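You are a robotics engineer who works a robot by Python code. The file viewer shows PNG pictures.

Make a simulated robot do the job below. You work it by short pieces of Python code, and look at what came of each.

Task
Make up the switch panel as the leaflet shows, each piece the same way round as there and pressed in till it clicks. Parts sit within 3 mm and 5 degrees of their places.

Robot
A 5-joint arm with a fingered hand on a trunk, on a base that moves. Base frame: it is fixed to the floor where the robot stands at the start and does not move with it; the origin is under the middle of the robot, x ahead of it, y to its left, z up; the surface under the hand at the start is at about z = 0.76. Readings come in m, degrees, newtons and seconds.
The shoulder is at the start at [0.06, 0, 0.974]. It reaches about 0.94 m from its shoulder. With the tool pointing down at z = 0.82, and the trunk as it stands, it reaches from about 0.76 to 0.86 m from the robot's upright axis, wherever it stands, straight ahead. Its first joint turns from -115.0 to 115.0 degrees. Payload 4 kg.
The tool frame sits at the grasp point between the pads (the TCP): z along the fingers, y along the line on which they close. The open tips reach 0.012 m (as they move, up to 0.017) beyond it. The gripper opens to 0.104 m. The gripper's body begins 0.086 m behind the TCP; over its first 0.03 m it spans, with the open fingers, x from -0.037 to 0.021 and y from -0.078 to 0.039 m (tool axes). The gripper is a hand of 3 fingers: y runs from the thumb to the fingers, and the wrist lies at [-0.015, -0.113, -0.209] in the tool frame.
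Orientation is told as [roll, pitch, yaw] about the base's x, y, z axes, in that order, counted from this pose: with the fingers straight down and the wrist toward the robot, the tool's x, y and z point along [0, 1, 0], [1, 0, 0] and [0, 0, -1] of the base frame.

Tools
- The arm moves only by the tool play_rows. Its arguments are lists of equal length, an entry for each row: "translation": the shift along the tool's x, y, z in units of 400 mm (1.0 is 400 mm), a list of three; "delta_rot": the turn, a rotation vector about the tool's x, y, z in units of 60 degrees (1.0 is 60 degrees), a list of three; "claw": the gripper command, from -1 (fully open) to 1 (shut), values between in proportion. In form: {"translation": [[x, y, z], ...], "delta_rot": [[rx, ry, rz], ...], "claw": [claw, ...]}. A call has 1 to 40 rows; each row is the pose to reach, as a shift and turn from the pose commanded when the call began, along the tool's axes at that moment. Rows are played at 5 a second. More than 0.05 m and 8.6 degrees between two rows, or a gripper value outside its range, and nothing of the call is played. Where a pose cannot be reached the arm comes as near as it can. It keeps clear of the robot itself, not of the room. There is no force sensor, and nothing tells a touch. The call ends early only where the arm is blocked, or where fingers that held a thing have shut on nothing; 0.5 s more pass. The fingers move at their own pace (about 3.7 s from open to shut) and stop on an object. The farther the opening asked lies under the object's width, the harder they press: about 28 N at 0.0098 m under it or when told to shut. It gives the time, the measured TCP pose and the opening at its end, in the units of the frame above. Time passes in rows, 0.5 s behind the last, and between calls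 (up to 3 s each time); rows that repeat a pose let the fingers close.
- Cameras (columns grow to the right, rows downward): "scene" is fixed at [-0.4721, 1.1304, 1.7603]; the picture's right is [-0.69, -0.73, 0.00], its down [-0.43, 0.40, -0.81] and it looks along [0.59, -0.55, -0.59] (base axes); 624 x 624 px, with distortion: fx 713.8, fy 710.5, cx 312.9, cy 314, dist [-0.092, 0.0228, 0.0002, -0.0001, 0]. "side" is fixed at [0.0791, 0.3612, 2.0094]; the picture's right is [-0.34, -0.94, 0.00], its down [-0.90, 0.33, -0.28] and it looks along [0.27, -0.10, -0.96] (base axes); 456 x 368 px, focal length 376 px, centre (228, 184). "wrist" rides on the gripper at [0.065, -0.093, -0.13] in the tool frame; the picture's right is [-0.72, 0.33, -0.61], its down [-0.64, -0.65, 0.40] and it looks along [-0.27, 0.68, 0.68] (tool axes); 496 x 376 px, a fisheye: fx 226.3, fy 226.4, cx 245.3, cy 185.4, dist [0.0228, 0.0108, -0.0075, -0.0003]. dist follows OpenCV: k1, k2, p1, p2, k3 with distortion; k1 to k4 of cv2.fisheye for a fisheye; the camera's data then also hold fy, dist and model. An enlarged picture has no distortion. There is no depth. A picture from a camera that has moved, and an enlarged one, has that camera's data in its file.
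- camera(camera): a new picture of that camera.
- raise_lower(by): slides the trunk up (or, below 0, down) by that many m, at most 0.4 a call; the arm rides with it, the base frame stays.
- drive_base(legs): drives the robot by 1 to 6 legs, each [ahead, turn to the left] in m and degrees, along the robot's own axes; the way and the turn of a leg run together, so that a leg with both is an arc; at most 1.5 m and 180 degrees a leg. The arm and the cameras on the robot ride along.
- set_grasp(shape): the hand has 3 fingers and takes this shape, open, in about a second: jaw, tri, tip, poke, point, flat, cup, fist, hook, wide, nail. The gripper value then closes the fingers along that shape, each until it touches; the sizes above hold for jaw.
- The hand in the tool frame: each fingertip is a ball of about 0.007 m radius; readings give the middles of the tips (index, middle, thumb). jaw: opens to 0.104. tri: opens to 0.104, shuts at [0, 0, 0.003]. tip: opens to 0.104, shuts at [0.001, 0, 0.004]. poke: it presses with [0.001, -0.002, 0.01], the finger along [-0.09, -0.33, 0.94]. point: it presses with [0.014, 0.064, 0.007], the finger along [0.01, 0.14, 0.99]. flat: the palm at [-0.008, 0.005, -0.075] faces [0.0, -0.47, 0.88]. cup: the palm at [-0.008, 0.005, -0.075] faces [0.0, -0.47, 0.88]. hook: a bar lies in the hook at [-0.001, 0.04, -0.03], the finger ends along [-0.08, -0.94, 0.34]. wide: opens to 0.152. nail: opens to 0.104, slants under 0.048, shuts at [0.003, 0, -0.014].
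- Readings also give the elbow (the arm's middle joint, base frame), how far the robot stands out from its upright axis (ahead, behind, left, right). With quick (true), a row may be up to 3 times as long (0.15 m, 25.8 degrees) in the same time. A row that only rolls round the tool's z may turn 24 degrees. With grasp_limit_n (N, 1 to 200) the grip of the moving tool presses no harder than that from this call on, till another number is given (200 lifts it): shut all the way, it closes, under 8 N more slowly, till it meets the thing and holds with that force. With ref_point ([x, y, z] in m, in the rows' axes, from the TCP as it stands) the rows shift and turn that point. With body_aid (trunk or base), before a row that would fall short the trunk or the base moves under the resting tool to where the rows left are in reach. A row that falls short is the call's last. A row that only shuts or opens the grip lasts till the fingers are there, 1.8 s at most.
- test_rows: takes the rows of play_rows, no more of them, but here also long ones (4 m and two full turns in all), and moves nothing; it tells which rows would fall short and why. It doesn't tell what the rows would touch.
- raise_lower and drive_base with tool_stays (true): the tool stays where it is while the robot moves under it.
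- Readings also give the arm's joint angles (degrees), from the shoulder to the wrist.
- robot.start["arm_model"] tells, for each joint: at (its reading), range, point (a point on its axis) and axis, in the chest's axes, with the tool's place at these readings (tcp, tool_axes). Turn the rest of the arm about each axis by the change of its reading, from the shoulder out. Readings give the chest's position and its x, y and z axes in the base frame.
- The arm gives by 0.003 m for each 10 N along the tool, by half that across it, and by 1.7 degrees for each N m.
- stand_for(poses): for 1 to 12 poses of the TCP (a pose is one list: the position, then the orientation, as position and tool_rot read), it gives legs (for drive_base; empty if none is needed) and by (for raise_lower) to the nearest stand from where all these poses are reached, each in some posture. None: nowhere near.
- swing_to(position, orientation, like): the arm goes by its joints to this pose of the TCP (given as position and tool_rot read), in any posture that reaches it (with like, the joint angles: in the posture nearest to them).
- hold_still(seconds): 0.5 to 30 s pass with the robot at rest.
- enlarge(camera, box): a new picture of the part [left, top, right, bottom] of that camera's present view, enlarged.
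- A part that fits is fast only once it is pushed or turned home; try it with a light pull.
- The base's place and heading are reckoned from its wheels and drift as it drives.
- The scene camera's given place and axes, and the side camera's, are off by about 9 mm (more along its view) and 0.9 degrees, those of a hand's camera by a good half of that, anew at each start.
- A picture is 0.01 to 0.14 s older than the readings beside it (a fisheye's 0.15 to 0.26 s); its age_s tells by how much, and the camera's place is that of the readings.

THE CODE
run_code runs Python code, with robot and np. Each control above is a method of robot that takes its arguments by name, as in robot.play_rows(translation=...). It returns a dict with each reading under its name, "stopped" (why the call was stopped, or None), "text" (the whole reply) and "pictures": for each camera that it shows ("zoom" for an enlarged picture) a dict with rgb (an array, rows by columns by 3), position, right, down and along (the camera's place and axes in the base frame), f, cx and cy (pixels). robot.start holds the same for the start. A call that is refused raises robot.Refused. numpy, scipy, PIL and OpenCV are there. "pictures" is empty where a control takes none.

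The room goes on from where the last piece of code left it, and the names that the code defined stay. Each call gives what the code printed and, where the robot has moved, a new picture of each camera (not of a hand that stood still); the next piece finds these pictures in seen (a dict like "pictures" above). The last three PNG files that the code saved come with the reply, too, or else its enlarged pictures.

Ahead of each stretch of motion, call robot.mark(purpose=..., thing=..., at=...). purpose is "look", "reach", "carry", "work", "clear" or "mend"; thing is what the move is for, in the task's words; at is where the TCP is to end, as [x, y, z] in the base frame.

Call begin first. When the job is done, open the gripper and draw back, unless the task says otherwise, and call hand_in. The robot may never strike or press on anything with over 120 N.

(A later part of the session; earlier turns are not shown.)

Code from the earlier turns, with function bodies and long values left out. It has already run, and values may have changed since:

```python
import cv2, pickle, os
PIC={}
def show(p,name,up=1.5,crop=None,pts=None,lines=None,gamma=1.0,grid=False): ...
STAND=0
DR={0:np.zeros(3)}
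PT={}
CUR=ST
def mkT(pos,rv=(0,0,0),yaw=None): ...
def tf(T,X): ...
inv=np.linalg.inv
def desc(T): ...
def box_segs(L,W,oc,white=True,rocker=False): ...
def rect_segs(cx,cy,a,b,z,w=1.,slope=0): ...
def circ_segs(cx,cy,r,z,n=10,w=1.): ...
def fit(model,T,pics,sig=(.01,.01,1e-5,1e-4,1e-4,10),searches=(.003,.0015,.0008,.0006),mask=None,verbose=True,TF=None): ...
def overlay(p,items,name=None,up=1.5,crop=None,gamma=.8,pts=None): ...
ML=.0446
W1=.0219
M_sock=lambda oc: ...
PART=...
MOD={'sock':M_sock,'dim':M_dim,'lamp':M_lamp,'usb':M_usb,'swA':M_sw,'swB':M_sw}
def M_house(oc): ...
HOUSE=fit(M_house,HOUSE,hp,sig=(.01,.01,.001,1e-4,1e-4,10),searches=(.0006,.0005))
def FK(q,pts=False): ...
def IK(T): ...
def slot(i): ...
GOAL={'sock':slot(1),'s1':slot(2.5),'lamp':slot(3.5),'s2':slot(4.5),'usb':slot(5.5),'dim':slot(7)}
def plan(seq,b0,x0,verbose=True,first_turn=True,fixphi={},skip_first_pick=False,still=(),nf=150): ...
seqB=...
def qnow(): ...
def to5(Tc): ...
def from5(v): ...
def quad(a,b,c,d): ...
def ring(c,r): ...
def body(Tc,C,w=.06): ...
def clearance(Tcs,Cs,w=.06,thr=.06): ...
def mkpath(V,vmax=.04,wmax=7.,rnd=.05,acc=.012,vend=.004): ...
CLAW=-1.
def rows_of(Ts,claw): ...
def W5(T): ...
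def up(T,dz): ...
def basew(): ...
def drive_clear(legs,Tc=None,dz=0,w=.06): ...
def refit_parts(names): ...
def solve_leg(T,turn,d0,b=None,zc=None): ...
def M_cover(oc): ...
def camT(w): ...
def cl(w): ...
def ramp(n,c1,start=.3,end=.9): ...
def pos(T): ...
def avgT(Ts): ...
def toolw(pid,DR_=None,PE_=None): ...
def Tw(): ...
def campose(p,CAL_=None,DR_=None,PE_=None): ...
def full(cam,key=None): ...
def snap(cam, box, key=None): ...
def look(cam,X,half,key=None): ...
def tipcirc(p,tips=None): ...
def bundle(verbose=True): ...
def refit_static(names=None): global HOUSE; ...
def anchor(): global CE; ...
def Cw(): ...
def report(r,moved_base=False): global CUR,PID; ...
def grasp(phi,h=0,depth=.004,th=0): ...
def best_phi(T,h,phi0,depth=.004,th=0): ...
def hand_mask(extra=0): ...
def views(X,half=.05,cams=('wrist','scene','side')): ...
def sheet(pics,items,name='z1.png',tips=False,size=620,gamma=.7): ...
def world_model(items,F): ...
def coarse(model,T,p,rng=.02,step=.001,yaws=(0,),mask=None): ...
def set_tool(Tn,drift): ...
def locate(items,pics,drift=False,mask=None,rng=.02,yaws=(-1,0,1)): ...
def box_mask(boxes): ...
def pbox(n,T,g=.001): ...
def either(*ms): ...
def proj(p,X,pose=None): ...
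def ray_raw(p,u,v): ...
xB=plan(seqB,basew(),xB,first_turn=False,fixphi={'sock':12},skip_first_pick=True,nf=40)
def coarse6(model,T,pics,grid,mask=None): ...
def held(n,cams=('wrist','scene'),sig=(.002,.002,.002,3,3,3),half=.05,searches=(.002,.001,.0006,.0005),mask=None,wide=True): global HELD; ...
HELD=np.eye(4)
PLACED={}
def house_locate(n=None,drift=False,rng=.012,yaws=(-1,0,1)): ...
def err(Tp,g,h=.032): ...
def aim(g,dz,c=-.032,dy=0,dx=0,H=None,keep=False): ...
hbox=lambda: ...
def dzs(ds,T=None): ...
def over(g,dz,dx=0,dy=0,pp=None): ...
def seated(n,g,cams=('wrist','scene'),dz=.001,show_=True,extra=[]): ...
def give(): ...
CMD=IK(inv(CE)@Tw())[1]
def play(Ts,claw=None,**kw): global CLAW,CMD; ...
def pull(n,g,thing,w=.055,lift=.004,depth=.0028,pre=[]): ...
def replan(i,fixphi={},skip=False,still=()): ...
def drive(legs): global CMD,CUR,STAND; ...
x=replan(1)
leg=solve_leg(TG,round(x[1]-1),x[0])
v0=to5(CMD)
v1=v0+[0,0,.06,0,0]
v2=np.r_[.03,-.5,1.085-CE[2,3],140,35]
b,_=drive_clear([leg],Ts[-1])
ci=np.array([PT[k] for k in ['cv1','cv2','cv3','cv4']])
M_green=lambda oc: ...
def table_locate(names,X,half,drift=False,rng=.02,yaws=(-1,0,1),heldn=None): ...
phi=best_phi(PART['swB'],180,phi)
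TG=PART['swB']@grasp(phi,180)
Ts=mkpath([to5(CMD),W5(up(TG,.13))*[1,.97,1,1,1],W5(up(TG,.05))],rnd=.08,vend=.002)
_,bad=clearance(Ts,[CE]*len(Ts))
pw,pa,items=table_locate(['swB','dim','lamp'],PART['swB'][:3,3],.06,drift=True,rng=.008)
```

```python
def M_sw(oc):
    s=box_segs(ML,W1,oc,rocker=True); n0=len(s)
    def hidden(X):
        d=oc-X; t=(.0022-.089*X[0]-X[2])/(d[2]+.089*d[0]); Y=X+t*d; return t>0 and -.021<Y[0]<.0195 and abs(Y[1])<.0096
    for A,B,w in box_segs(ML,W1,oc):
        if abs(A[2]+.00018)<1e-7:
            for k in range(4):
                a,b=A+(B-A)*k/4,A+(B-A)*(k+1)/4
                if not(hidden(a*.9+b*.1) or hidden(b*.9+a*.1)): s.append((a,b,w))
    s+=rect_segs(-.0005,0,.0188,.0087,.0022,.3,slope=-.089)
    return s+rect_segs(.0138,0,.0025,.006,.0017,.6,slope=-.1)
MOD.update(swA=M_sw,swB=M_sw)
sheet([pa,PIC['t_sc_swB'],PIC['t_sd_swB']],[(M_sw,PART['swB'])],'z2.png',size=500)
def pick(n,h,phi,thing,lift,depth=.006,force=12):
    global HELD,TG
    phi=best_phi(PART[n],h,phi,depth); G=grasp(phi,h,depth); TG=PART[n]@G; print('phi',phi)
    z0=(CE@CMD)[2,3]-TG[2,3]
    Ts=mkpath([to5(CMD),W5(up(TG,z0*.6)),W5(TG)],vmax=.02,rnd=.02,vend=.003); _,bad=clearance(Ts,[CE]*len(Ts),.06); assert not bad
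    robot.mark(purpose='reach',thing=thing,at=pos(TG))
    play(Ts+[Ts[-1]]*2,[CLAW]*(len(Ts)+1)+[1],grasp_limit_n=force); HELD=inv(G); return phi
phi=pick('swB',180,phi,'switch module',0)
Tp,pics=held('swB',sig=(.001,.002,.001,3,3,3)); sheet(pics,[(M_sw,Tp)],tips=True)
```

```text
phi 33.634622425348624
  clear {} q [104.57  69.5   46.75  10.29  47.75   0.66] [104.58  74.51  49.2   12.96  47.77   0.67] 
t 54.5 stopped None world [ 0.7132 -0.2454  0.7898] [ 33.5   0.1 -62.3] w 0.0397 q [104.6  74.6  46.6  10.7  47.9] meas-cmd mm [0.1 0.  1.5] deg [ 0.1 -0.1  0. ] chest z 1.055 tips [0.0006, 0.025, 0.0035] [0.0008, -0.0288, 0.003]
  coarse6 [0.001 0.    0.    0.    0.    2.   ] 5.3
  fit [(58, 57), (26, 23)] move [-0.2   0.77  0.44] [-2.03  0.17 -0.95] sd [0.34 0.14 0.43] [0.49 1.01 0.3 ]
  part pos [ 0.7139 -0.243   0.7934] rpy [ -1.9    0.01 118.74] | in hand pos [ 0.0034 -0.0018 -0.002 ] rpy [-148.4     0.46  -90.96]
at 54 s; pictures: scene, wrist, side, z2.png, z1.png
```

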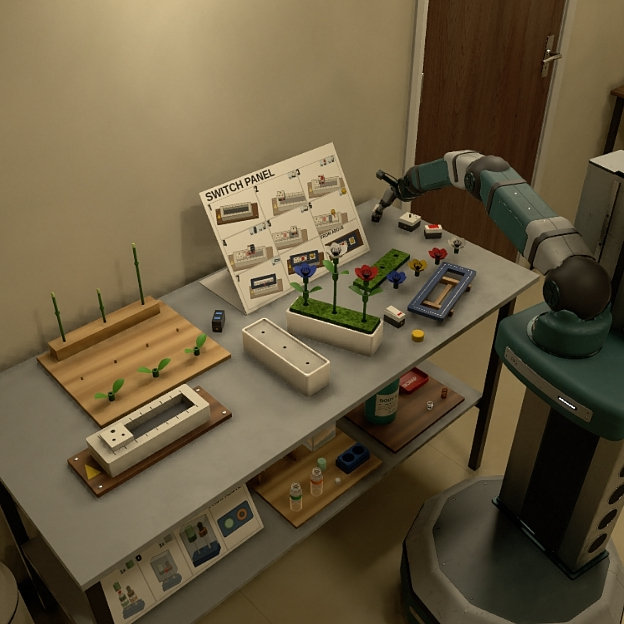

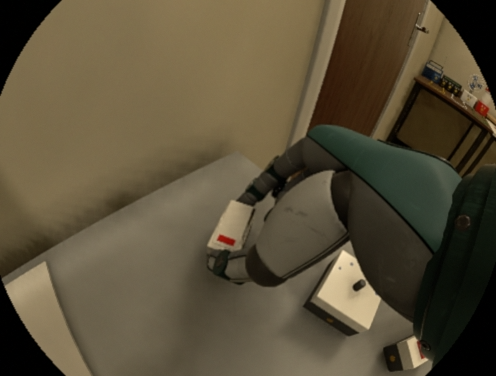

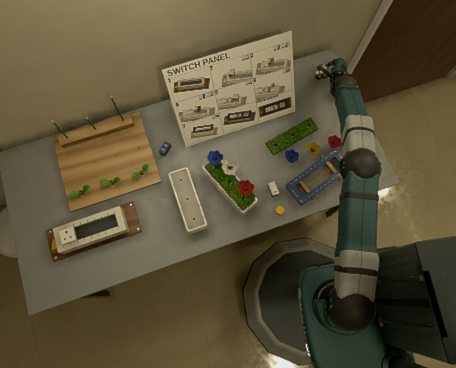

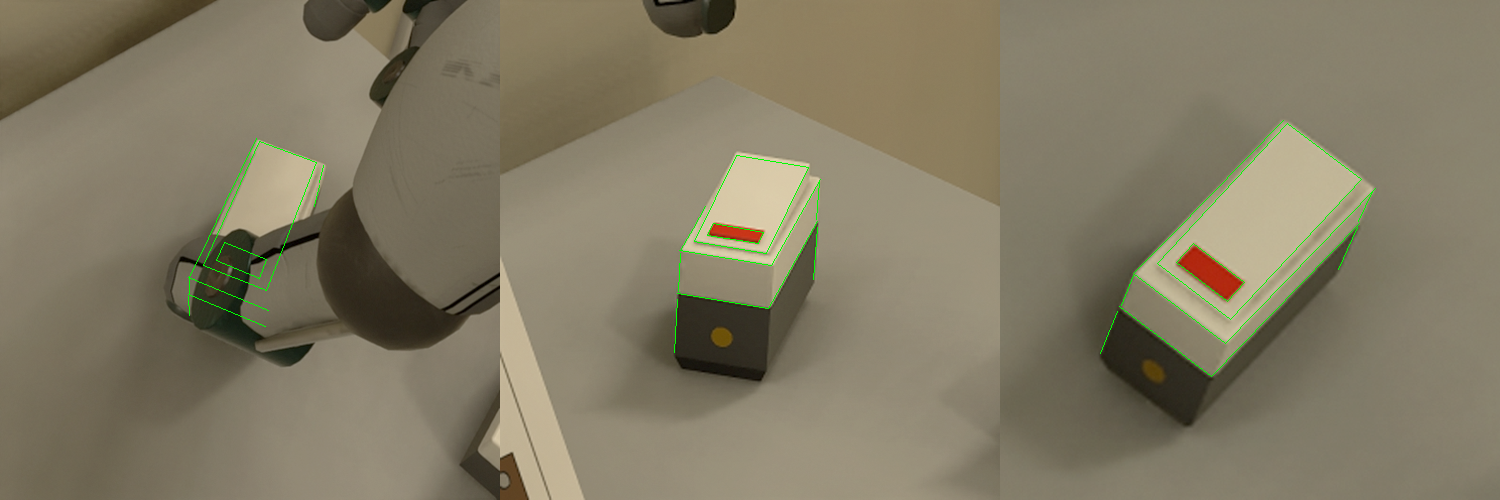

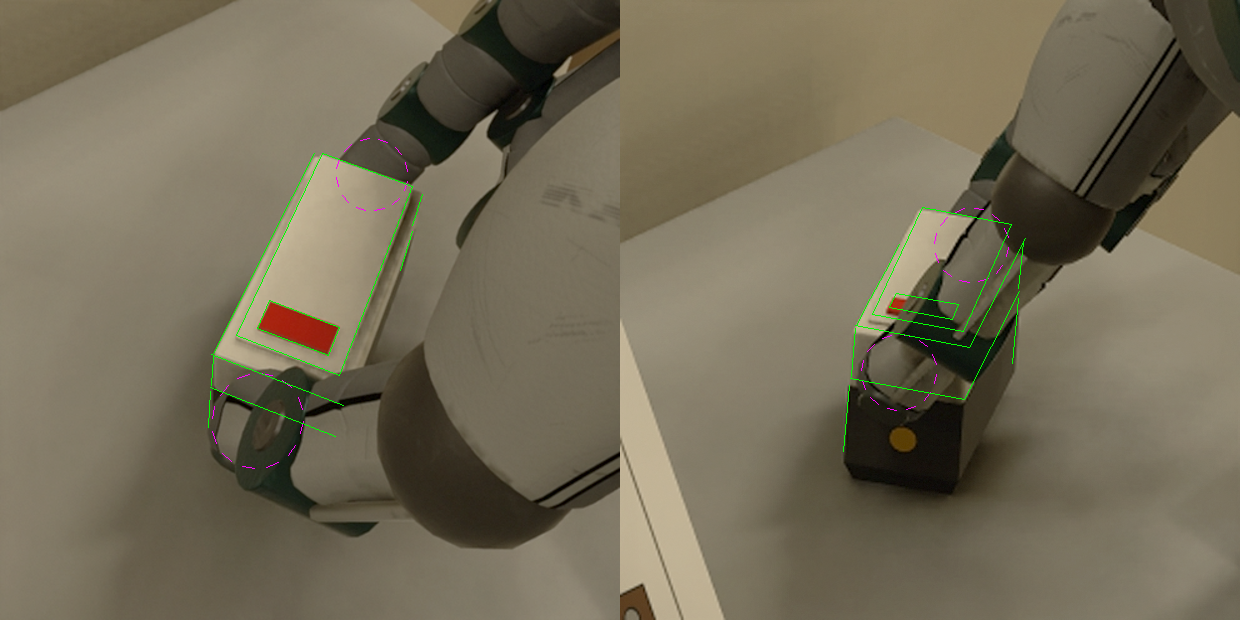

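```python
def M_sw(oc):
    s=box_segs(ML,W1,oc,rocker=True)
    def hidden(X):
        d=oc-X; t=(.0024-.102*X[0]-X[2])/(d[2]+.102*d[0]); Y=X+t*d; return t>0 and -.021<Y[0]<.0195 and abs(Y[1])<.0096
    for A,B,w in box_segs(ML,W1,oc):
        if abs(A[2]+.00018)<1e-7:
            for k in range(4):
                a,b=A+(B-A)*k/4,A+(B-A)*(k+1)/4
                if not(hidden(a*.9+b*.1) or hidden(b*.9+a*.1)): s.append((a,b,w))
    s+=rect_segs(-.0003,0,.0188,.0087,.00245,.3,slope=-.102)
    return s+rect_segs(.0138,0,.0025,.006,.0017,.6,slope=-.1)
MOD.update(swA=M_sw,swB=M_sw)
v0=to5(CMD); print(v0)
Ts=mkpath([v0,v0+[0,.005,.07,0,0],np.r_[.13,-.40,1.095-CE[2,3],180,-42]],rnd=.04); print(len(Ts)); b,bad=clearance(Ts,[CE]*len(Ts),thr=.1); assert not bad and all(v[0]>.06 for v in b.values())
robot.mark(purpose='carry',thing='switch module',at=pos(GOAL['s1']@inv(HELD)))
play(Ts+[Ts[-1]])
pw,pa,items=table_locate(['swA','cover','dim','lamp'],[.45,-.05,.78],.22); anchor()
Tp,pics=held('swB',cams=('wrist','scene','side'),sig=(.001,.002,.001,3,3,3)); sheet(pics,[(M_sw,Tp)],size=500)
x=replan(1,{'swB':phi},True)
leg=solve_leg(GOAL['s1']@inv(HELD),round(x[3]),x[2]); drive_clear([leg])
```

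```text
[ -0.1132  -0.81    -0.2628 131.5485  47.7722]
23
  clear {'leaflet': (0.07, 'cam'), 'wall': (0.095, 'finger')} q [ 78.33   8.89  47.7   10.52 -42.     0.52] [104.61  73.32  95.53  75.58  47.78   0.66] 
t 59.5 stopped None world [0.3586 0.0736 1.0951] [ 0.3 37.2 42.5] w 0.0397 q [ 78.3   9.2  95.4  75.7 -41.9] meas-cmd mm [-1.8 -0.5  0.6] deg [ 0.2  0.  -0.2] chest z 1.055 tips [0.0006, 0.025, 0.0035] [0.0008, -0.0288, 0.003]
  fit [(725, 620), (729, 675)] move [-2.8  -1.08 -0.76] [0.12 0.3  0.19] sd [0.32 0.3  0.3 ] [0.05 0.05 0.03]
  tool [0.3614 0.0747 1.0958] [-0.02 37.07 42.05] drift [-2.8917 -4.5346  0.3932]
  coarse6 [ 0.    -0.001  0.     0.     0.     0.   ] 5.68
  fit [(57, 50), (86, 78), (49, 39)] move [-1.05  0.33 -1.54] [ 0.94  0.23 -0.15] sd [0.08 0.06 0.12] [0.41 0.35 0.2 ]
  part pos [0.3589 0.0768 1.0965] rpy [  31.83  -37.25 -136.75] | in hand pos [ 0.0032 -0.0007 -0.0003] rpy [-147.46    0.18  -90.96]
  plan swB [  -2.518 -109.416    0.449   -3.848   33.124] [ -1.265  16.927   1.607  -4.29  -13.921]
  leg 0.47 -4 -> [ 0.0541  0.485  74.3841] e,dist,q1 [ 0.     0.571 39.78 ] pen [0.0064 0.     0.     0.    ]
  ends [ 0.0541  0.485  74.3841]
  clear {} q [ 78.33   8.89  95.53  75.58 -42.     0.52] [ 78.33   8.89  95.53  75.58 -42.     0.52]
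at 60 s; pictures: scene, wrist, side, z1.png
```

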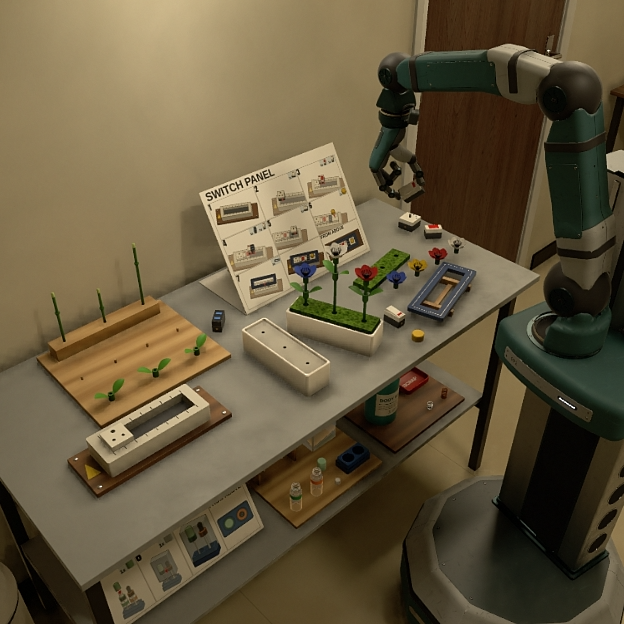

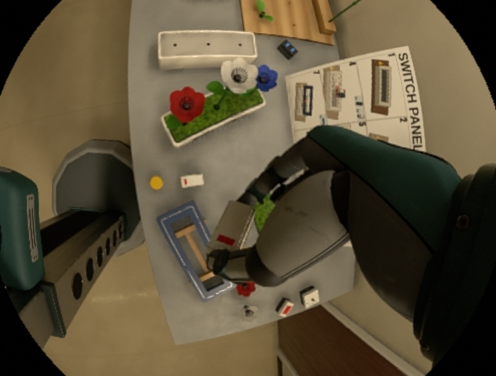

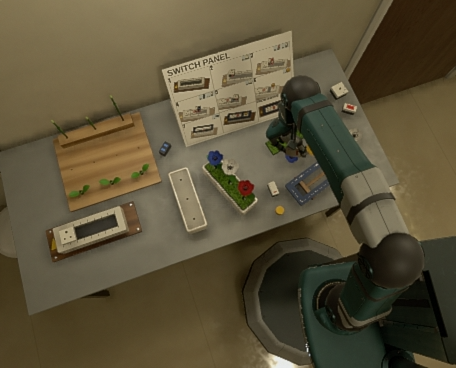

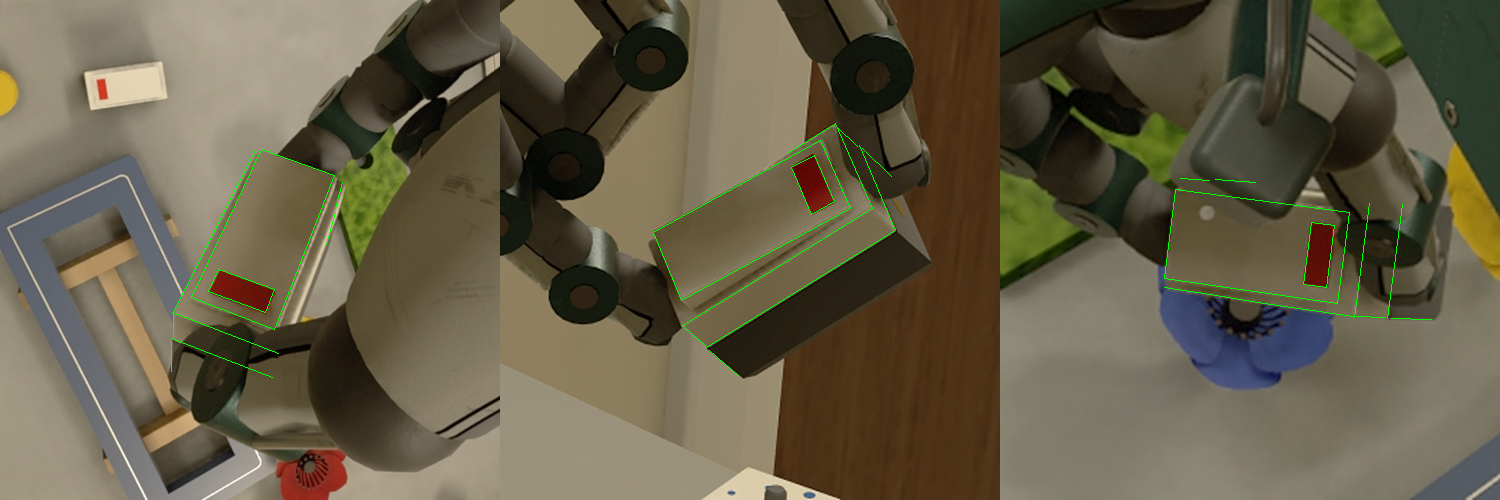

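```python
p=snap('scene',[420,370,540,500],'sc_leg'); show(p,'z1.png',1.3,gamma=.55,lines=[(*proj(p,[[x,-.29,z],[x,-.27,z]]),(0,255,0)) for x in(.28,) for z in(0,.1,.2,.3,.4)])
```

```text
at 60 s; pictures: z1.png
```

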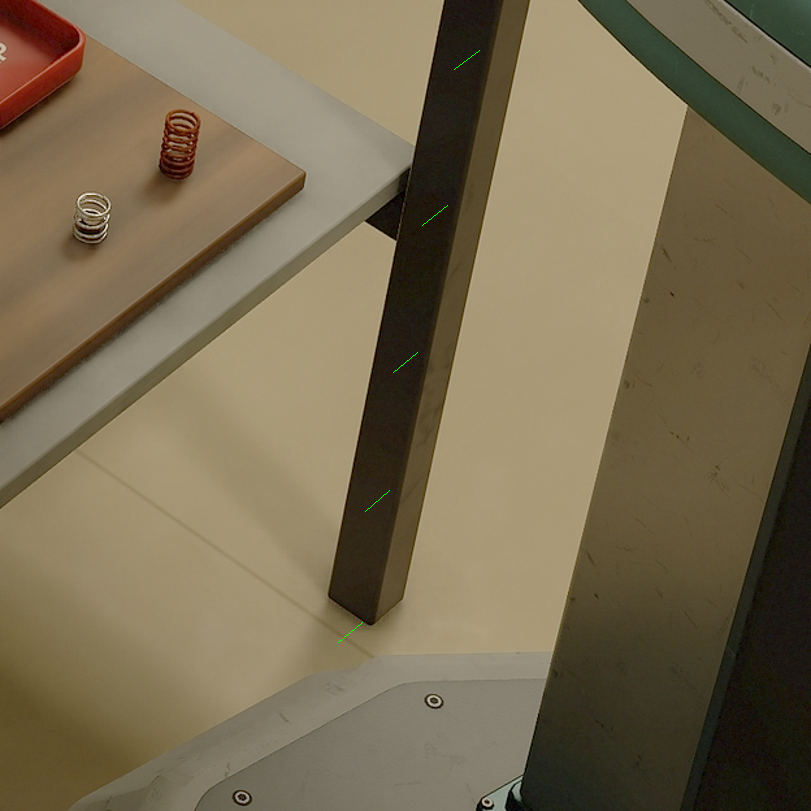

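```python
leg=solve_leg(GOAL['s1']@inv(HELD),-2,leg[0])
drive([leg])
pw=full('wrist'); pa=look('wrist',HOUSE[:3,3],.13)
locate([(M_house,HOUSE),(M_sock,PLACED['sock'])],[pw,pa],drift=True,rng=.02,mask=either(hand_mask(),box_mask([pbox('swB',Tw()@HELD,.003),pbox('sock',PLACED['sock'],-.001)]))); anchor(); print(basew())
overlay(pa,[(M_house,HOUSE)],'z2.png',1.2)
print(IK(inv(CE)@GOAL['s1']@inv(HELD))[::2])
Ts=mkpath([to5(CMD),aim('s1',.12),aim('s1',.042,dy=-.001)],rnd=.06,vend=.002); b,bad=clearance(Ts,[CE]*len(Ts),.045); print(len(Ts)); err(CE@Ts[-1]@HELD,'s1')
print(robot.test_rows(**rows_of(Ts,1))['text'])
```

```text
leg 0.459 -2 -> [ 0.0436  0.4758 76.3841] e,dist,q1 [ 0.     0.586 41.78 ] pen [0 0 0 0]
  FK-CMD [ 0.4 -0.3 -0.8]
t 62.3 stopped None world [0.457  0.4977 1.0956] [ 0.3 37.2 40.1] w 0.0397 q [ 78.3   9.1  95.4  75.7 -41.9] meas-cmd mm [ 0. -0. -0.] deg [ 0. -0.  0.] chest z 1.055 tips [0.0006, 0.025, 0.0035] [0.0008, -0.0288, 0.003]
base [ 0.0374  0.4665 76.2524] [0.0481, 0.4696, 75.9]
  coarse -10.0 -8.0 0 score 4.5 next 4.49
  fit [(519, 428), (521, 475)] move [ 2.45 -0.11  0.1 ] [ 0.05 -0.    0.4 ] sd [0.43 0.3  0.31] [0.06 0.08 0.04]
  tool [0.4646 0.5057 1.0955] [ 0.25 37.23 39.68] drift [ 1.1866  6.7722 -0.0105]
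[ 0.0448  0.4775 75.8488]
(array([  41.3767,   56.0457,   78.6817,   92.4062, -132.9927]), np.float64(0.21868203738183417))
  clear {} q [  41.42    9.13   79.82   75.82 -133.07    0.52] [ 77.91  51.33  95.55 101.26 -42.92   0.58] 
25
  vs goal: top mm [ 0.06 -1.09 42.  ] foot xy [-0. -1.] rpy [ 0.17  0.12 -0.22]
every row is in reach
fingertips at the last pose, as now bent (base frame): [[0.398, 0.732, 0.859], [0.426, 0.772, 0.906], [0.452, 0.732, 0.859]]
at 62 s; pictures: scene, wrist, side, z2.png
```

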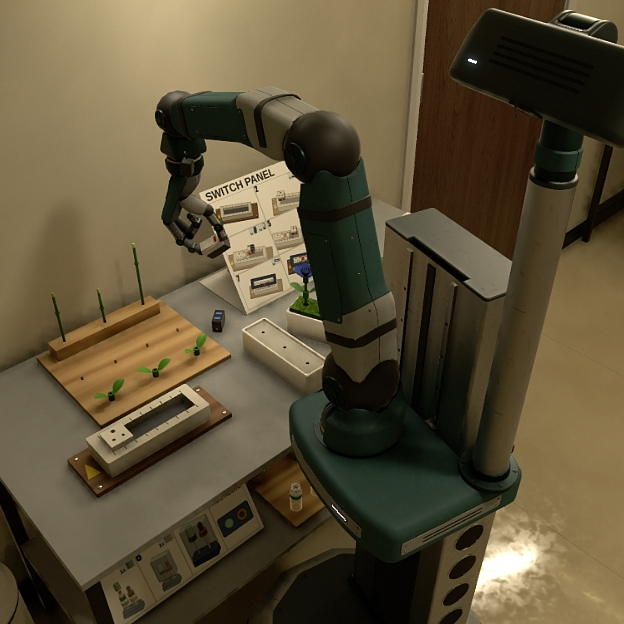

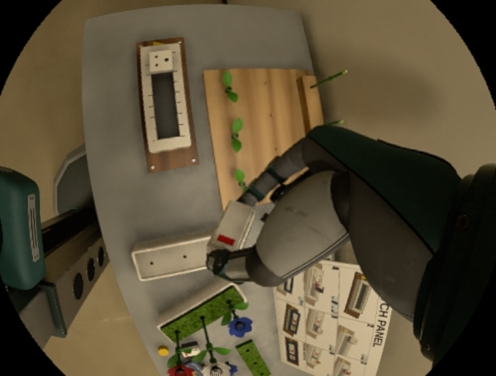

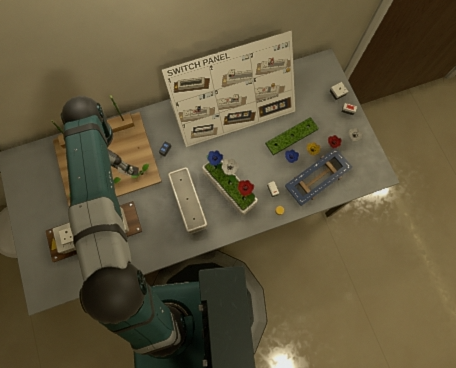

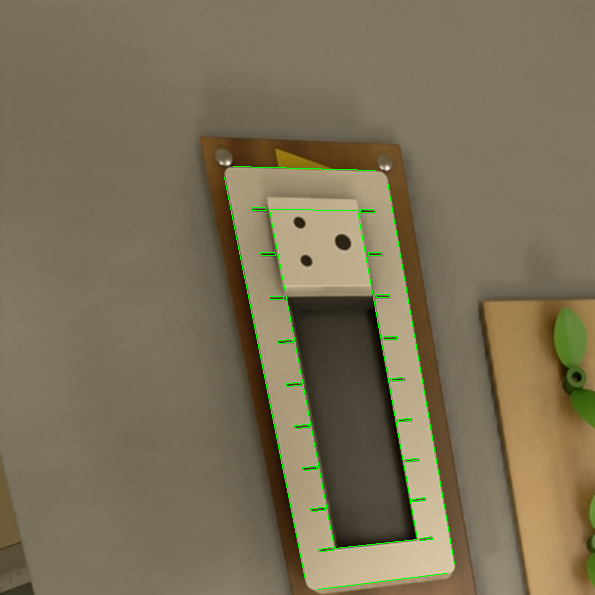

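```python
play(Ts+[Ts[-1]]*2)
def house_locate(n=None,drift=False,rng=.008,yaws=(-1,0,1)):
    boxes=[pbox(k,T,-.0005) for k,T in PLACED.items()]+([pbox(n,Tw()@HELD,.003)] if n else [])
    pw=full('wrist'); pa=look('wrist',Tw()[:3,3]*[0,1,0]+HOUSE[:3,3]*[1,0,1],.1)
    locate([(M_house,HOUSE)],[pw,pa],drift=drift,rng=rng,yaws=yaws,mask=either(hand_mask(),box_mask(boxes))); return pa
def others(n): return either(hbox(),box_mask([pbox(k,T,0) for k,T in PLACED.items() if k!=n]))
pa=house_locate('swB',True,.005); anchor()
Tp,pics=held('swB',sig=(.001,.002,.001,3,3,3),mask=others('swB')); err(Tp,'s1'); sheet(pics,[(M_sw,Tp),(M_house,HOUSE,(255,255,0))],size=700)
```

```text
t 67.8 stopped None world [0.4249 0.7386 0.8615] [ 32.3   0.4 178.5] w 0.0397 q [  41.7   51.2   80.2   95.9 -133.2] meas-cmd mm [ 2.4 -2.2 -0.1] deg [ 0.1 -0.   0.2] chest z 1.0548 tips [0.0006, 0.025, 0.0035] [0.0008, -0.0288, 0.003]
  coarse 2.0 2.0 0 score 5.22 next 3.73
  fit [(279, 238), (267, 247)] move [-0.1  -0.14 -0.56] [ 0.02 -0.03 -0.15] sd [0.1  0.11 0.17] [0.07 0.07 0.05]
  tool [0.423  0.7367 0.8621] [ 32.37   0.37 178.68] drift [1.1833 3.8183 0.1374]
  coarse6 [0. 0. 0. 0. 0. 0.] 6.49
  fit [(59, 58), (22, 22)] move [-0.07  0.04 -0.26] [-0.56  0.86 -0.5 ] sd [0.14 0.08 0.22] [0.68 0.69 0.25]
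  part pos [0.4236 0.7342 0.8638] rpy [-0.39  0.85 -0.92] | in hand pos [ 0.003  -0.0007 -0.0001] rpy [-148.02   -0.81  -90.99]
  vs goal: top mm [ 0.52 -5.11 42.17] foot xy [ 0.04 -5.32] rpy [-0.39  0.85 -0.72]
at 68 s; pictures: scene, wrist, side, z1.png
```

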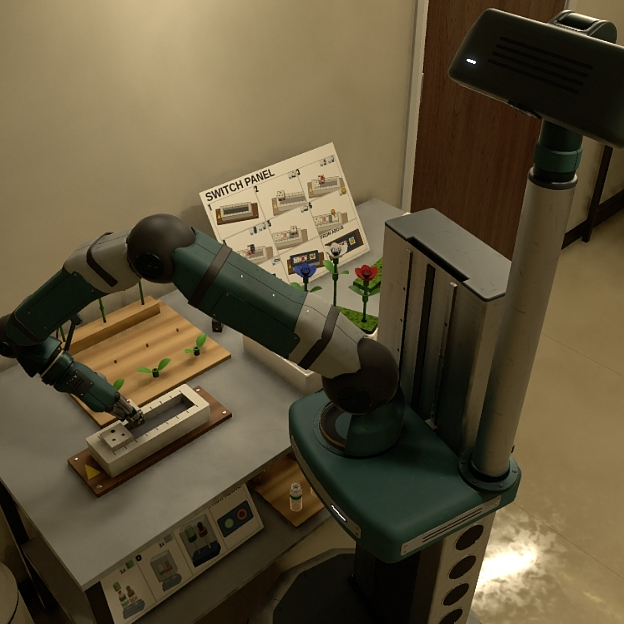

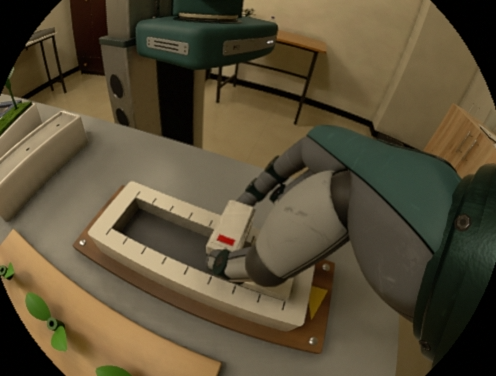

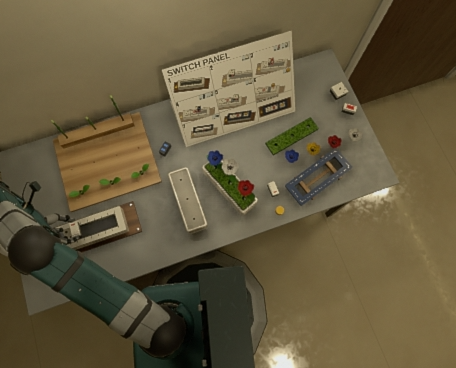

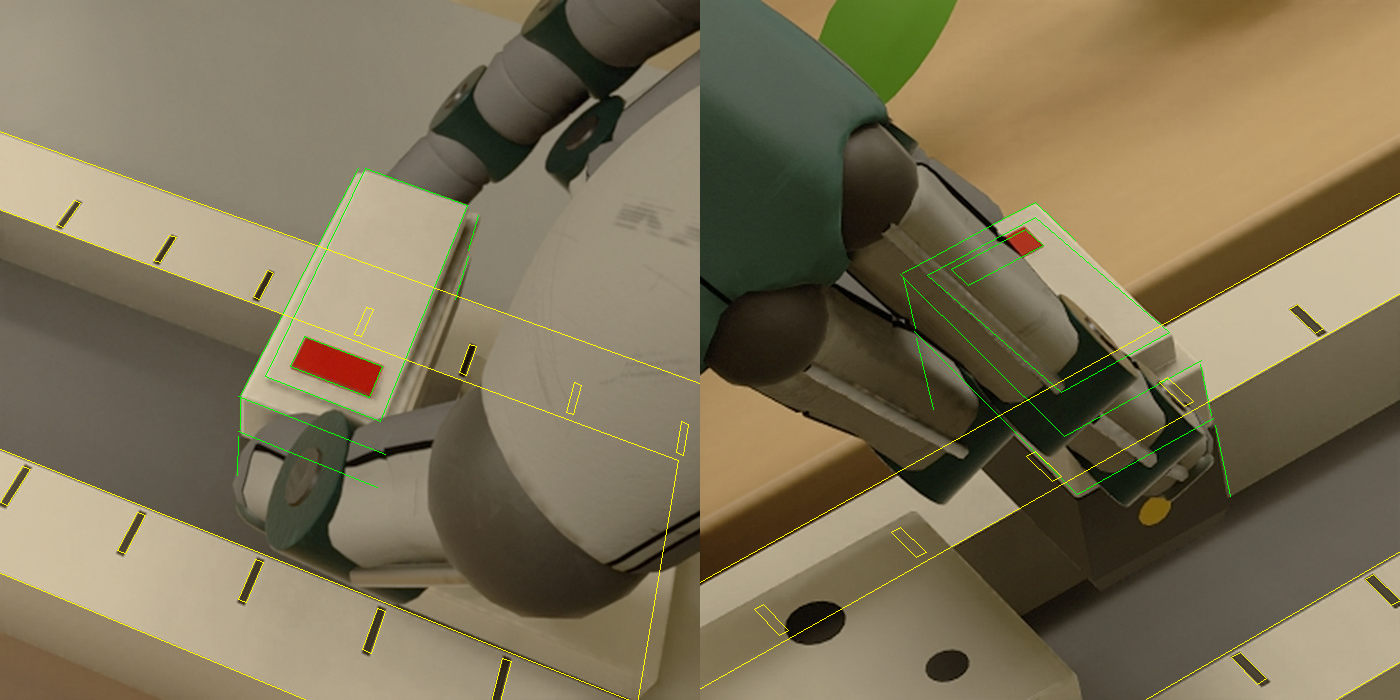

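```python
Ts=[from5(v) for v in [aim('s1',.040,dy=-.003),aim('s1',.037,dy=-.0012),aim('s1',.033,dy=-.0006),aim('s1',.028,dy=-.0004),aim('s1',.024,dy=-.0003),aim('s1',.023,dy=-.0003)]]
play(Ts+[Ts[-1]]*2)
house_locate('swB'); give()
Tp,pics=held('swB',sig=(.001,.001,.001,2,1,2),mask=others('swB'),wide=False); err(Tp,'s1'); sheet(pics,[(M_sw,Tp)],size=550)
```

```text
t 69.5 stopped None world [0.4222 0.743  0.8426] [ 31.8   1.  179.4] w 0.0397 q [  41.    53.    79.9   93.4 -133.3] meas-cmd mm [-0.3  1.5 -0.3] deg [ 0.  -0.1 -0.2] chest z 1.0548 tips [0.0006, 0.025, 0.0035] [0.0006, -0.029, 0.0028]
  fit [(280, 238), (269, 257)] move [-1.14  0.56 -0.12] [-0.    0.01  0.01] sd [0.1  0.1  0.18] [0.06 0.07 0.05]
  tool [0.4233 0.7424 0.8427] [ 31.78   1.05 179.37] drift [1.1833 3.8183 0.1374]
  give mm [ 0.8  0.9 -0.2] about -1 N
  fit [(60, 59), (25, 24)] move [-0.05 -0.13  0.06] [-0.63 -0.19 -0.56] sd [0.14 0.08 0.22] [0.63 0.59 0.24]
  part pos [0.4239 0.7398 0.8444] rpy [-0.44 -0.03 -0.78] | in hand pos [ 0.0032 -0.0006 -0.0001] rpy [-148.66   -0.94  -90.41]
  vs goal: top mm [ 0.82  0.45 22.83] foot xy [0.84 0.21] rpy [-0.44 -0.03 -0.58]
at 70 s; pictures: scene, wrist, side, z1.png
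```

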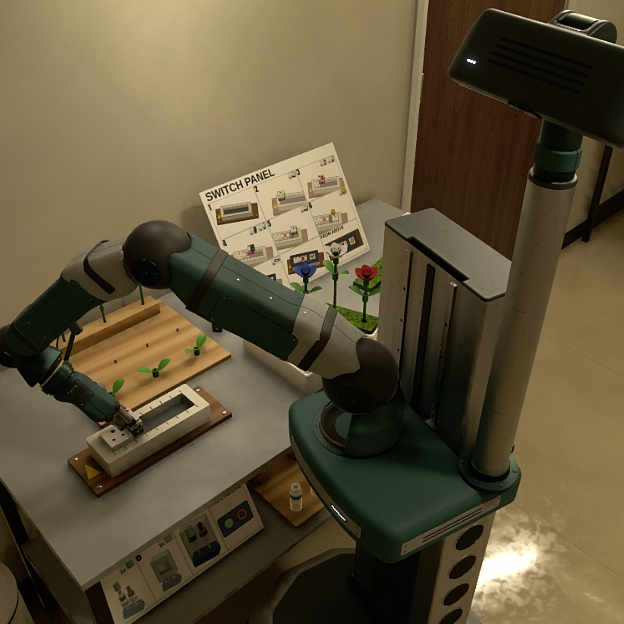

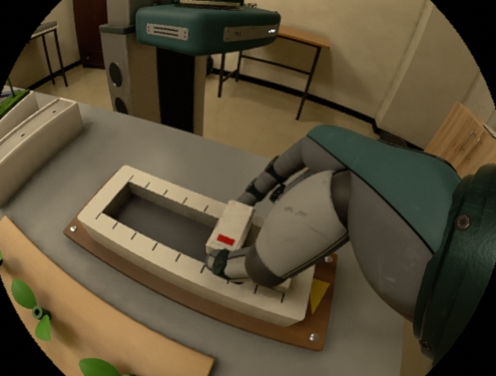

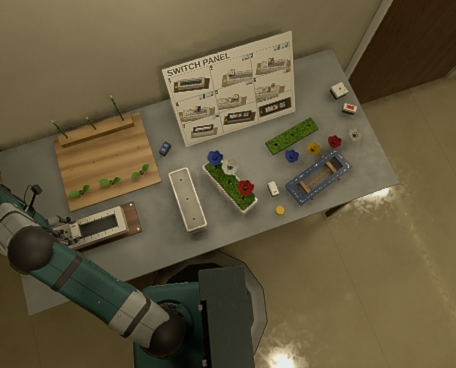

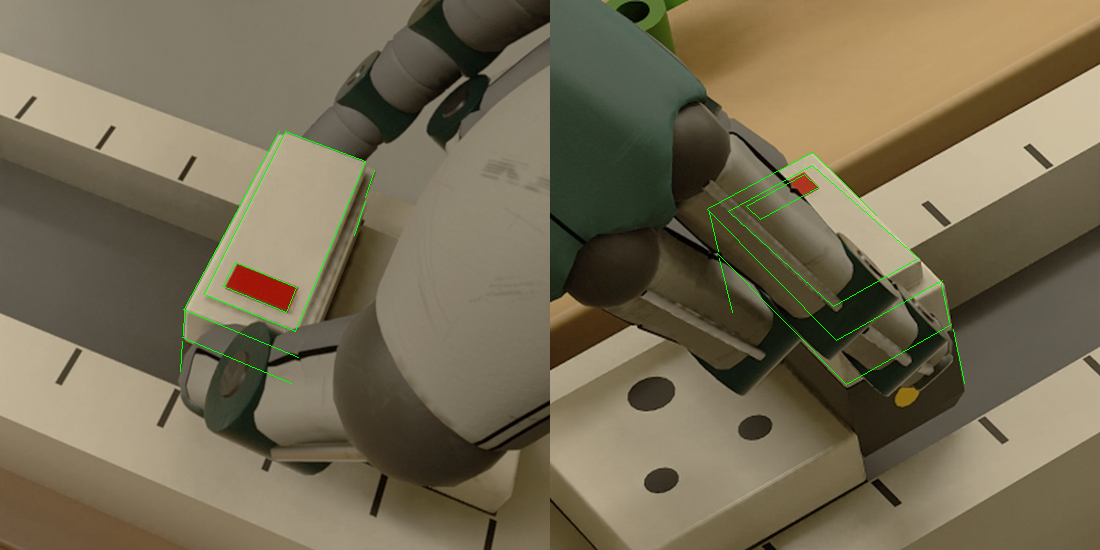

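```python
anchor()
Ts=[from5(aim('s1',d,c,keep=True)) for d,c in [(.020,-.032),(.017,-.032),(.013,-.028),(.009,-.024),(.006,-.02),(.004,-.02),(.0025,-.02)]]
play(Ts+[Ts[-1]])
house_locate('swB'); give()
Tp,pics=held('swB',sig=(.001,.001,.001,2,1,2),mask=others('swB'),wide=False); err(Tp,'s1'); sheet(pics,[],size=550)
```

```text
t 71.4 stopped None world [0.4213 0.743  0.8248] [ 31.9   1.2 179.5] w 0.0402 q [  40.8   55.    79.5   91.9 -133.1] meas-cmd mm [-1.2  0.9  2.4] deg [ 0.2  0.1 -0. ] chest z 1.0548 tips [0.0006, 0.025, 0.0035] [0.0021, -0.0293, 0.0026]
  fit [(277, 236), (271, 259)] move [-0.43 -0.12 -0.33] [ 0.   -0.02  0.07] sd [0.1  0.1  0.17] [0.06 0.07 0.05]
  tool [0.4217 0.7431 0.8251] [ 31.9    1.21 179.48] drift [1.1833 3.8183 0.1374]
  give mm [-0.8  1.   2.8] about 9 N
  fit [(57, 55), (27, 27)] move [-0.12 -0.63  0.72] [ 0.28 -0.17 -0.25] sd [0.16 0.09 0.24] [1.09 0.67 0.28]
  part pos [0.4221 0.7399 0.8276] rpy [-0.29 -0.37 -0.92] | in hand pos [ 0.0041 -0.0005 -0.0004] rpy [-148.39   -0.93  -90.11]
  vs goal: top mm [-0.91  0.53  6.  ] foot xy [-0.71  0.37] rpy [-0.29 -0.37 -0.72]
at 71 s; pictures: scene, wrist, side, z1.png
```

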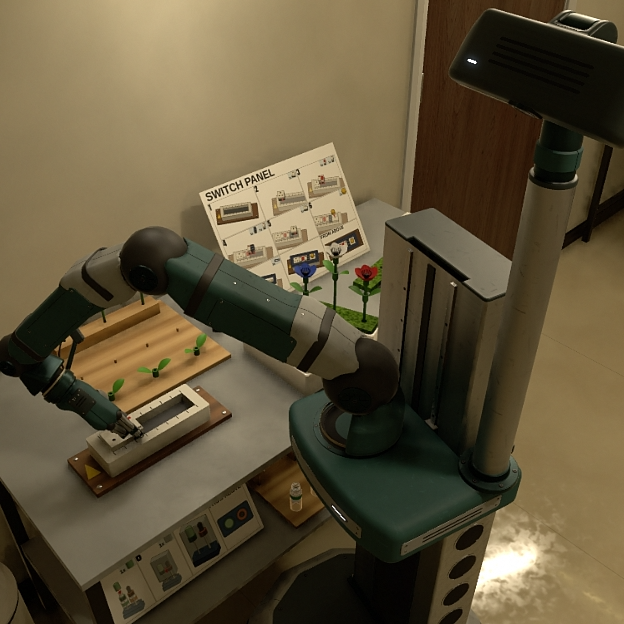

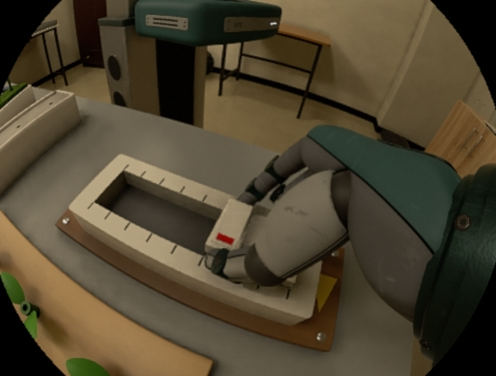

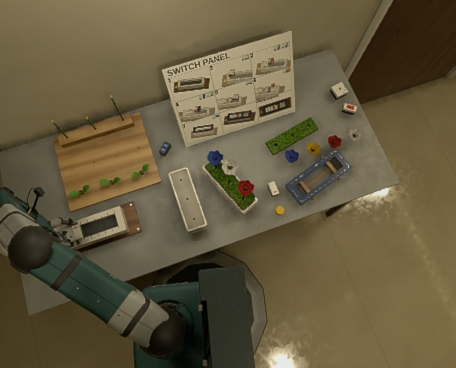

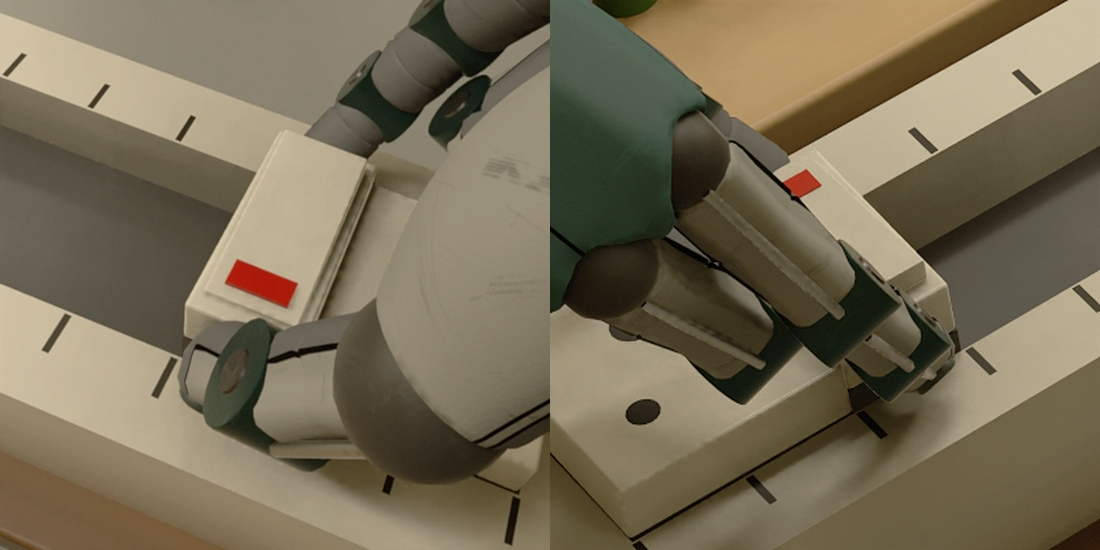

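```python
def over(g,dz,dx=0,dy=0,ori=None):
    pp=np.array([0,-.001,.0035]); v=to5(CMD); X=tf(inv(CE)@GOAL[g],[dx,dy,dz+.007])
    if ori is not None: v[3:]=ori
    for i in range(3): v[:3]=X-from5(v)[:3,:3]@pp
    return from5(v)
def ori_of(phi,flip=False,th=0):
    t=np.degrees(np.arccos(.7987*np.cos(np.radians(phi))))+th; ps=np.degrees(np.arctan(np.tan(np.radians(phi))/.6017))
    return np.array([180+t,ps-180*np.sign(ps)]) if flip else np.array([180-t,ps])
def release(g,thing,top=.016):
    robot.mark(purpose='work',thing=thing,at=pos(CE@over(g,0)))
    Ts=dzs([.003,.003,.009,.016])+[over(g,top)]
    play(Ts,[1]+[cl(.055)]*4)
def press(n,g,ori=None,w=.004,top=.016,bump=0,dx=0,depth=.012):
    o0=to5(CMD)[3:]; ori=o0 if ori is None else ori; k=max(1,int(np.ceil(np.abs(ori-o0).max()/4.5)))
    Ts=[over(g,top,dx*(i+1)/k,ori=o0+(ori-o0)*(i+1)/k) for i in range(k)]
    if k>1: Ts.append(Ts[-1])
    Ts+=[over(g,bump+d,dx,ori=ori) for d in list(np.linspace(.009,-depth,7))+[-depth]]
    play(Ts,cl(w)); PLACED[n]=GOAL[g]; house_locate(); give(); return seated(n,g)
ORI=to5(CMD)[3:]; print(ORI,ori_of(33,True),ori_of(15,True,4))
release('s1','switch module')
Tp=press('swB','s1',ori_of(15,True,4),bump=.0028,dx=.003)
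```

```text
[ 226.2172 -133.0359] [ 227.9448 -132.8162] [ 223.5126 -155.9956]
t 73.4 stopped None world [0.4202 0.7411 0.8466] [ 31.8   1.1 179.4] w 0.0557 q [  41.    52.3   80.6   93.5 -133.2] meas-cmd mm [-1.8 -0.  -1. ] deg [ 0.1  0.  -0.1] chest z 1.0548 tips [0.0004, 0.0354, 0.0041] [-0.0001, -0.0359, 0.0036]
t 76.8 stopped None world [0.4237 0.742  0.8341] [  16.3   -3.5 -165.4] w 0.0075 q [  42.3   50.    84.4   89.  -155.8] meas-cmd mm [-1.5  1.9 11.3] deg [0.5 0.1 0.1] chest z 1.0548 tips [0.0026, 0.0038, 0.0024] [0.0022, -0.0088, 0.0007]
  fit [(319, 277), (319, 298)] move [-1.66  0.5  -0.67] [ 0.04 -0.01  0.07] sd [0.09 0.08 0.15] [0.06 0.07 0.05]
  tool [0.4254 0.7415 0.8348] [  16.32   -3.54 -165.48] drift [1.1833 3.8183 0.1374]
  give mm [ 0.3  1.4 11.9] about 40 N
  coarse6 [0. 0. 0. 0. 0. 0.] 5.02
  fit [(43, 40), (49, 49)] move [ 0.02 -0.06 -0.5 ] [-0.47  0.35 -0.37] sd [0.08 0.07 0.11] [0.71 0.58 0.27]
  vs goal: top mm [ 0.02 -0.06 -0.5 ] foot xy [-0.18 -0.32] rpy [-0.47  0.35 -0.37]
at 77 s; pictures: scene, wrist, side, z1.png
```

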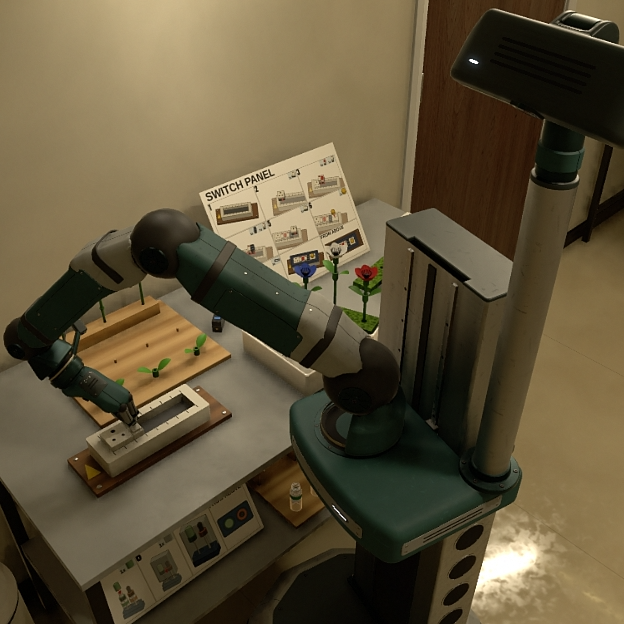

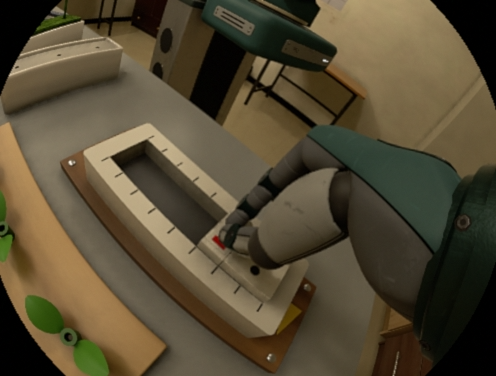

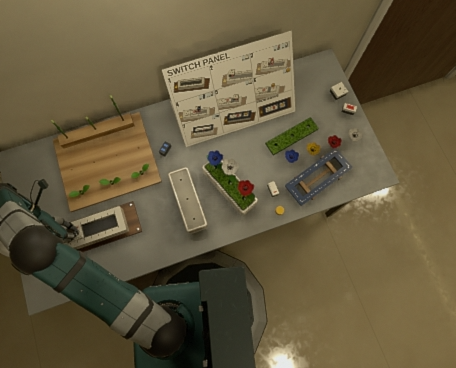

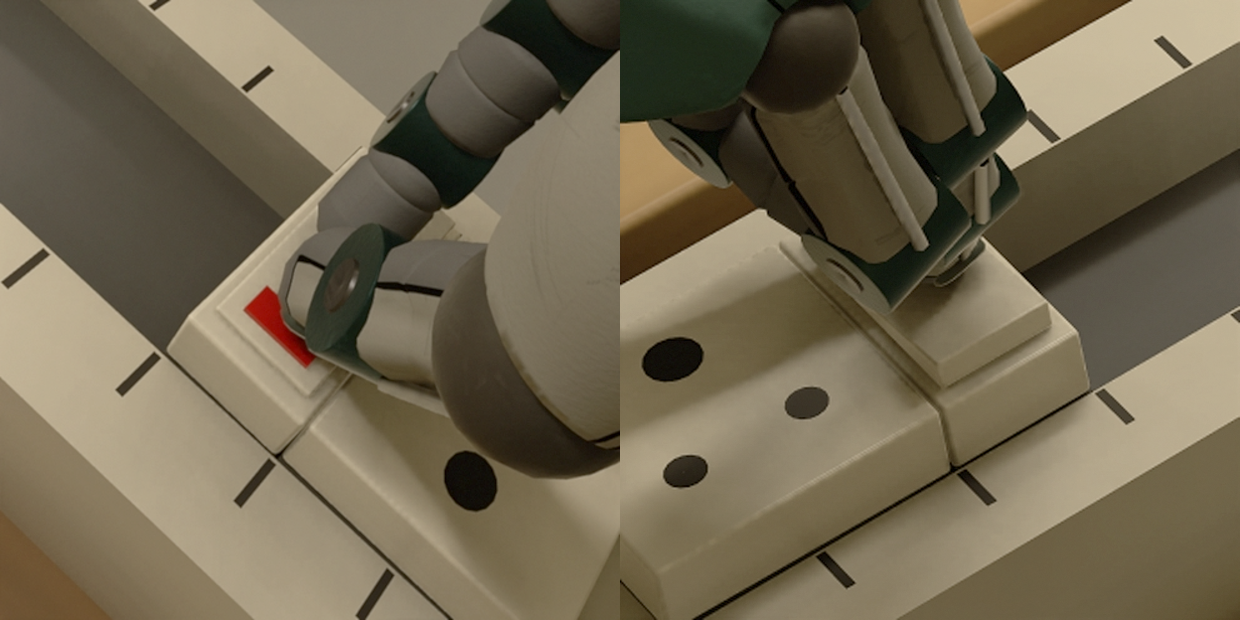

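```python
def pull(n,g,thing,ori=None,w=.055,lift=.009,depth=.0026,cams=('wrist','scene')):
    o0=to5(CMD)[3:]; ori=o0 if ori is None else ori; k=max(1,int(np.ceil(np.abs(ori-o0).max()/4.5)))
    robot.mark(purpose='work',thing=thing,at=pos(CE@over(g,-.007-depth,ori=ori)))
    A=dzs([.007,.014]); B=[over(g,lift,ori=o0+(ori-o0)*(i+1)/k) for i in range(k)]; B+=[B[-1]]+[over(g,d,ori=ori) for d in(.002,-.005,-.007-depth,-.007-depth)]
    C=[B[-1]]*2+[over(g,-.007-depth+d,ori=ori) for d in(.0013,.0026,.0026)]
    play(A+B+C,[CLAW]*2+[cl(w)]*len(B)+[1]*5,grasp_limit_n=9)
    house_locate(); give(); return seated(n,g,cams)
Tp=pull('swB','s1','switch module',ori_of(27,True,-1)); os.replace('z1.png','z2.png')
assert (inv(GOAL['s1'])@Tp)[2,3]<.0008
robot.mark(purpose='work',thing='socket module',at=pos(CE@over('sock',-.0096)))
Ts=[CMD]+[over('sock',d,dy=y) for d,y in[(-.006,-.028),(-.006,-.017),(-.007,-.006),(-.009,-.001),(-.0096,0),(-.0096,0)]]; n=len(Ts)
Ts+=[Ts[-1]]*2+[over('sock',-.0096+d) for d in(.0013,.0026,.0026)]
play(Ts,[cl(.055)]*n+[1]*5); house_locate(); give(); Tp=seated('sock','sock')
```

```text
t 81.6 stopped None world [0.4204 0.7419 0.8234] [  26.6    0.6 -176.2] w 0.0389 q [  41.2   52.4   83.2   88.3 -139.8] meas-cmd mm [-1.6  1.1 -1.4] deg [ 0.   0.2 -0.1] chest z 1.055 tips [0.0005, 0.0251, 0.0036] [0.0005, -0.031, 0.0034]
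  fit [(295, 254), (292, 278)] move [-1.1   0.2  -0.11] [-0.01 -0.02  0.01] sd [0.09 0.08 0.15] [0.06 0.07 0.05]
  tool [0.4215 0.7417 0.8235] [  26.57    0.6  -176.25] drift [1.1833 3.8183 0.1374]
  give mm [-0.5  0.9 -1.3] about -4 N
  coarse6 [ 0.    -0.001 -0.001  0.     0.     0.   ] 3.3
  fit [(56, 54), (1, 1)] move [0.03 0.51 0.69] [-0.33  0.28 -0.33] sd [0.16 0.09 0.26] [1.27 0.74 0.28]
  vs goal: top mm [ 0.03 -0.49 -0.31] foot xy [-0.12 -0.67] rpy [-0.33  0.28 -0.33]
t 86.1 stopped None world [0.4215 0.7749 0.8229] [  26.7    0.5 -172.7] w 0.039 q [  37.6   55.    77.8   91.2 -139.7] meas-cmd mm [-0.4  0.3 -1.8] deg [-0.1  0.3  0. ] chest z 1.0549 tips [-0.0013, 0.0244, 0.004] [0.0004, -0.0304, 0.0031]
  fit [(319, 264), (302, 284)] move [-0.42 -0.3  -0.45] [-0.   -0.01 -0.02] sd [0.12 0.12 0.21] [0.06 0.07 0.05]
  tool [0.422  0.7752 0.8234] [  26.69    0.49 -172.7 ] drift [1.1833 3.8183 0.1374]
  give mm [ 0.   0.6 -1.4] about -5 N
  coarse6 [0. 0. 0. 0. 0. 0.] 6.82
  fit [(64, 43), (33, 26)] move [-0.32  0.19  0.14] [-0.09 -0.88 -0.2 ] sd [0.07 0.07 0.13] [0.37 0.36 0.19]
  vs goal: top mm [-0.32  0.19  0.14] foot xy [0.17 0.13] rpy [-0.09 -0.88 -0.19]
at 86 s; pictures: scene, wrist, side, z2.png, z1.png
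```

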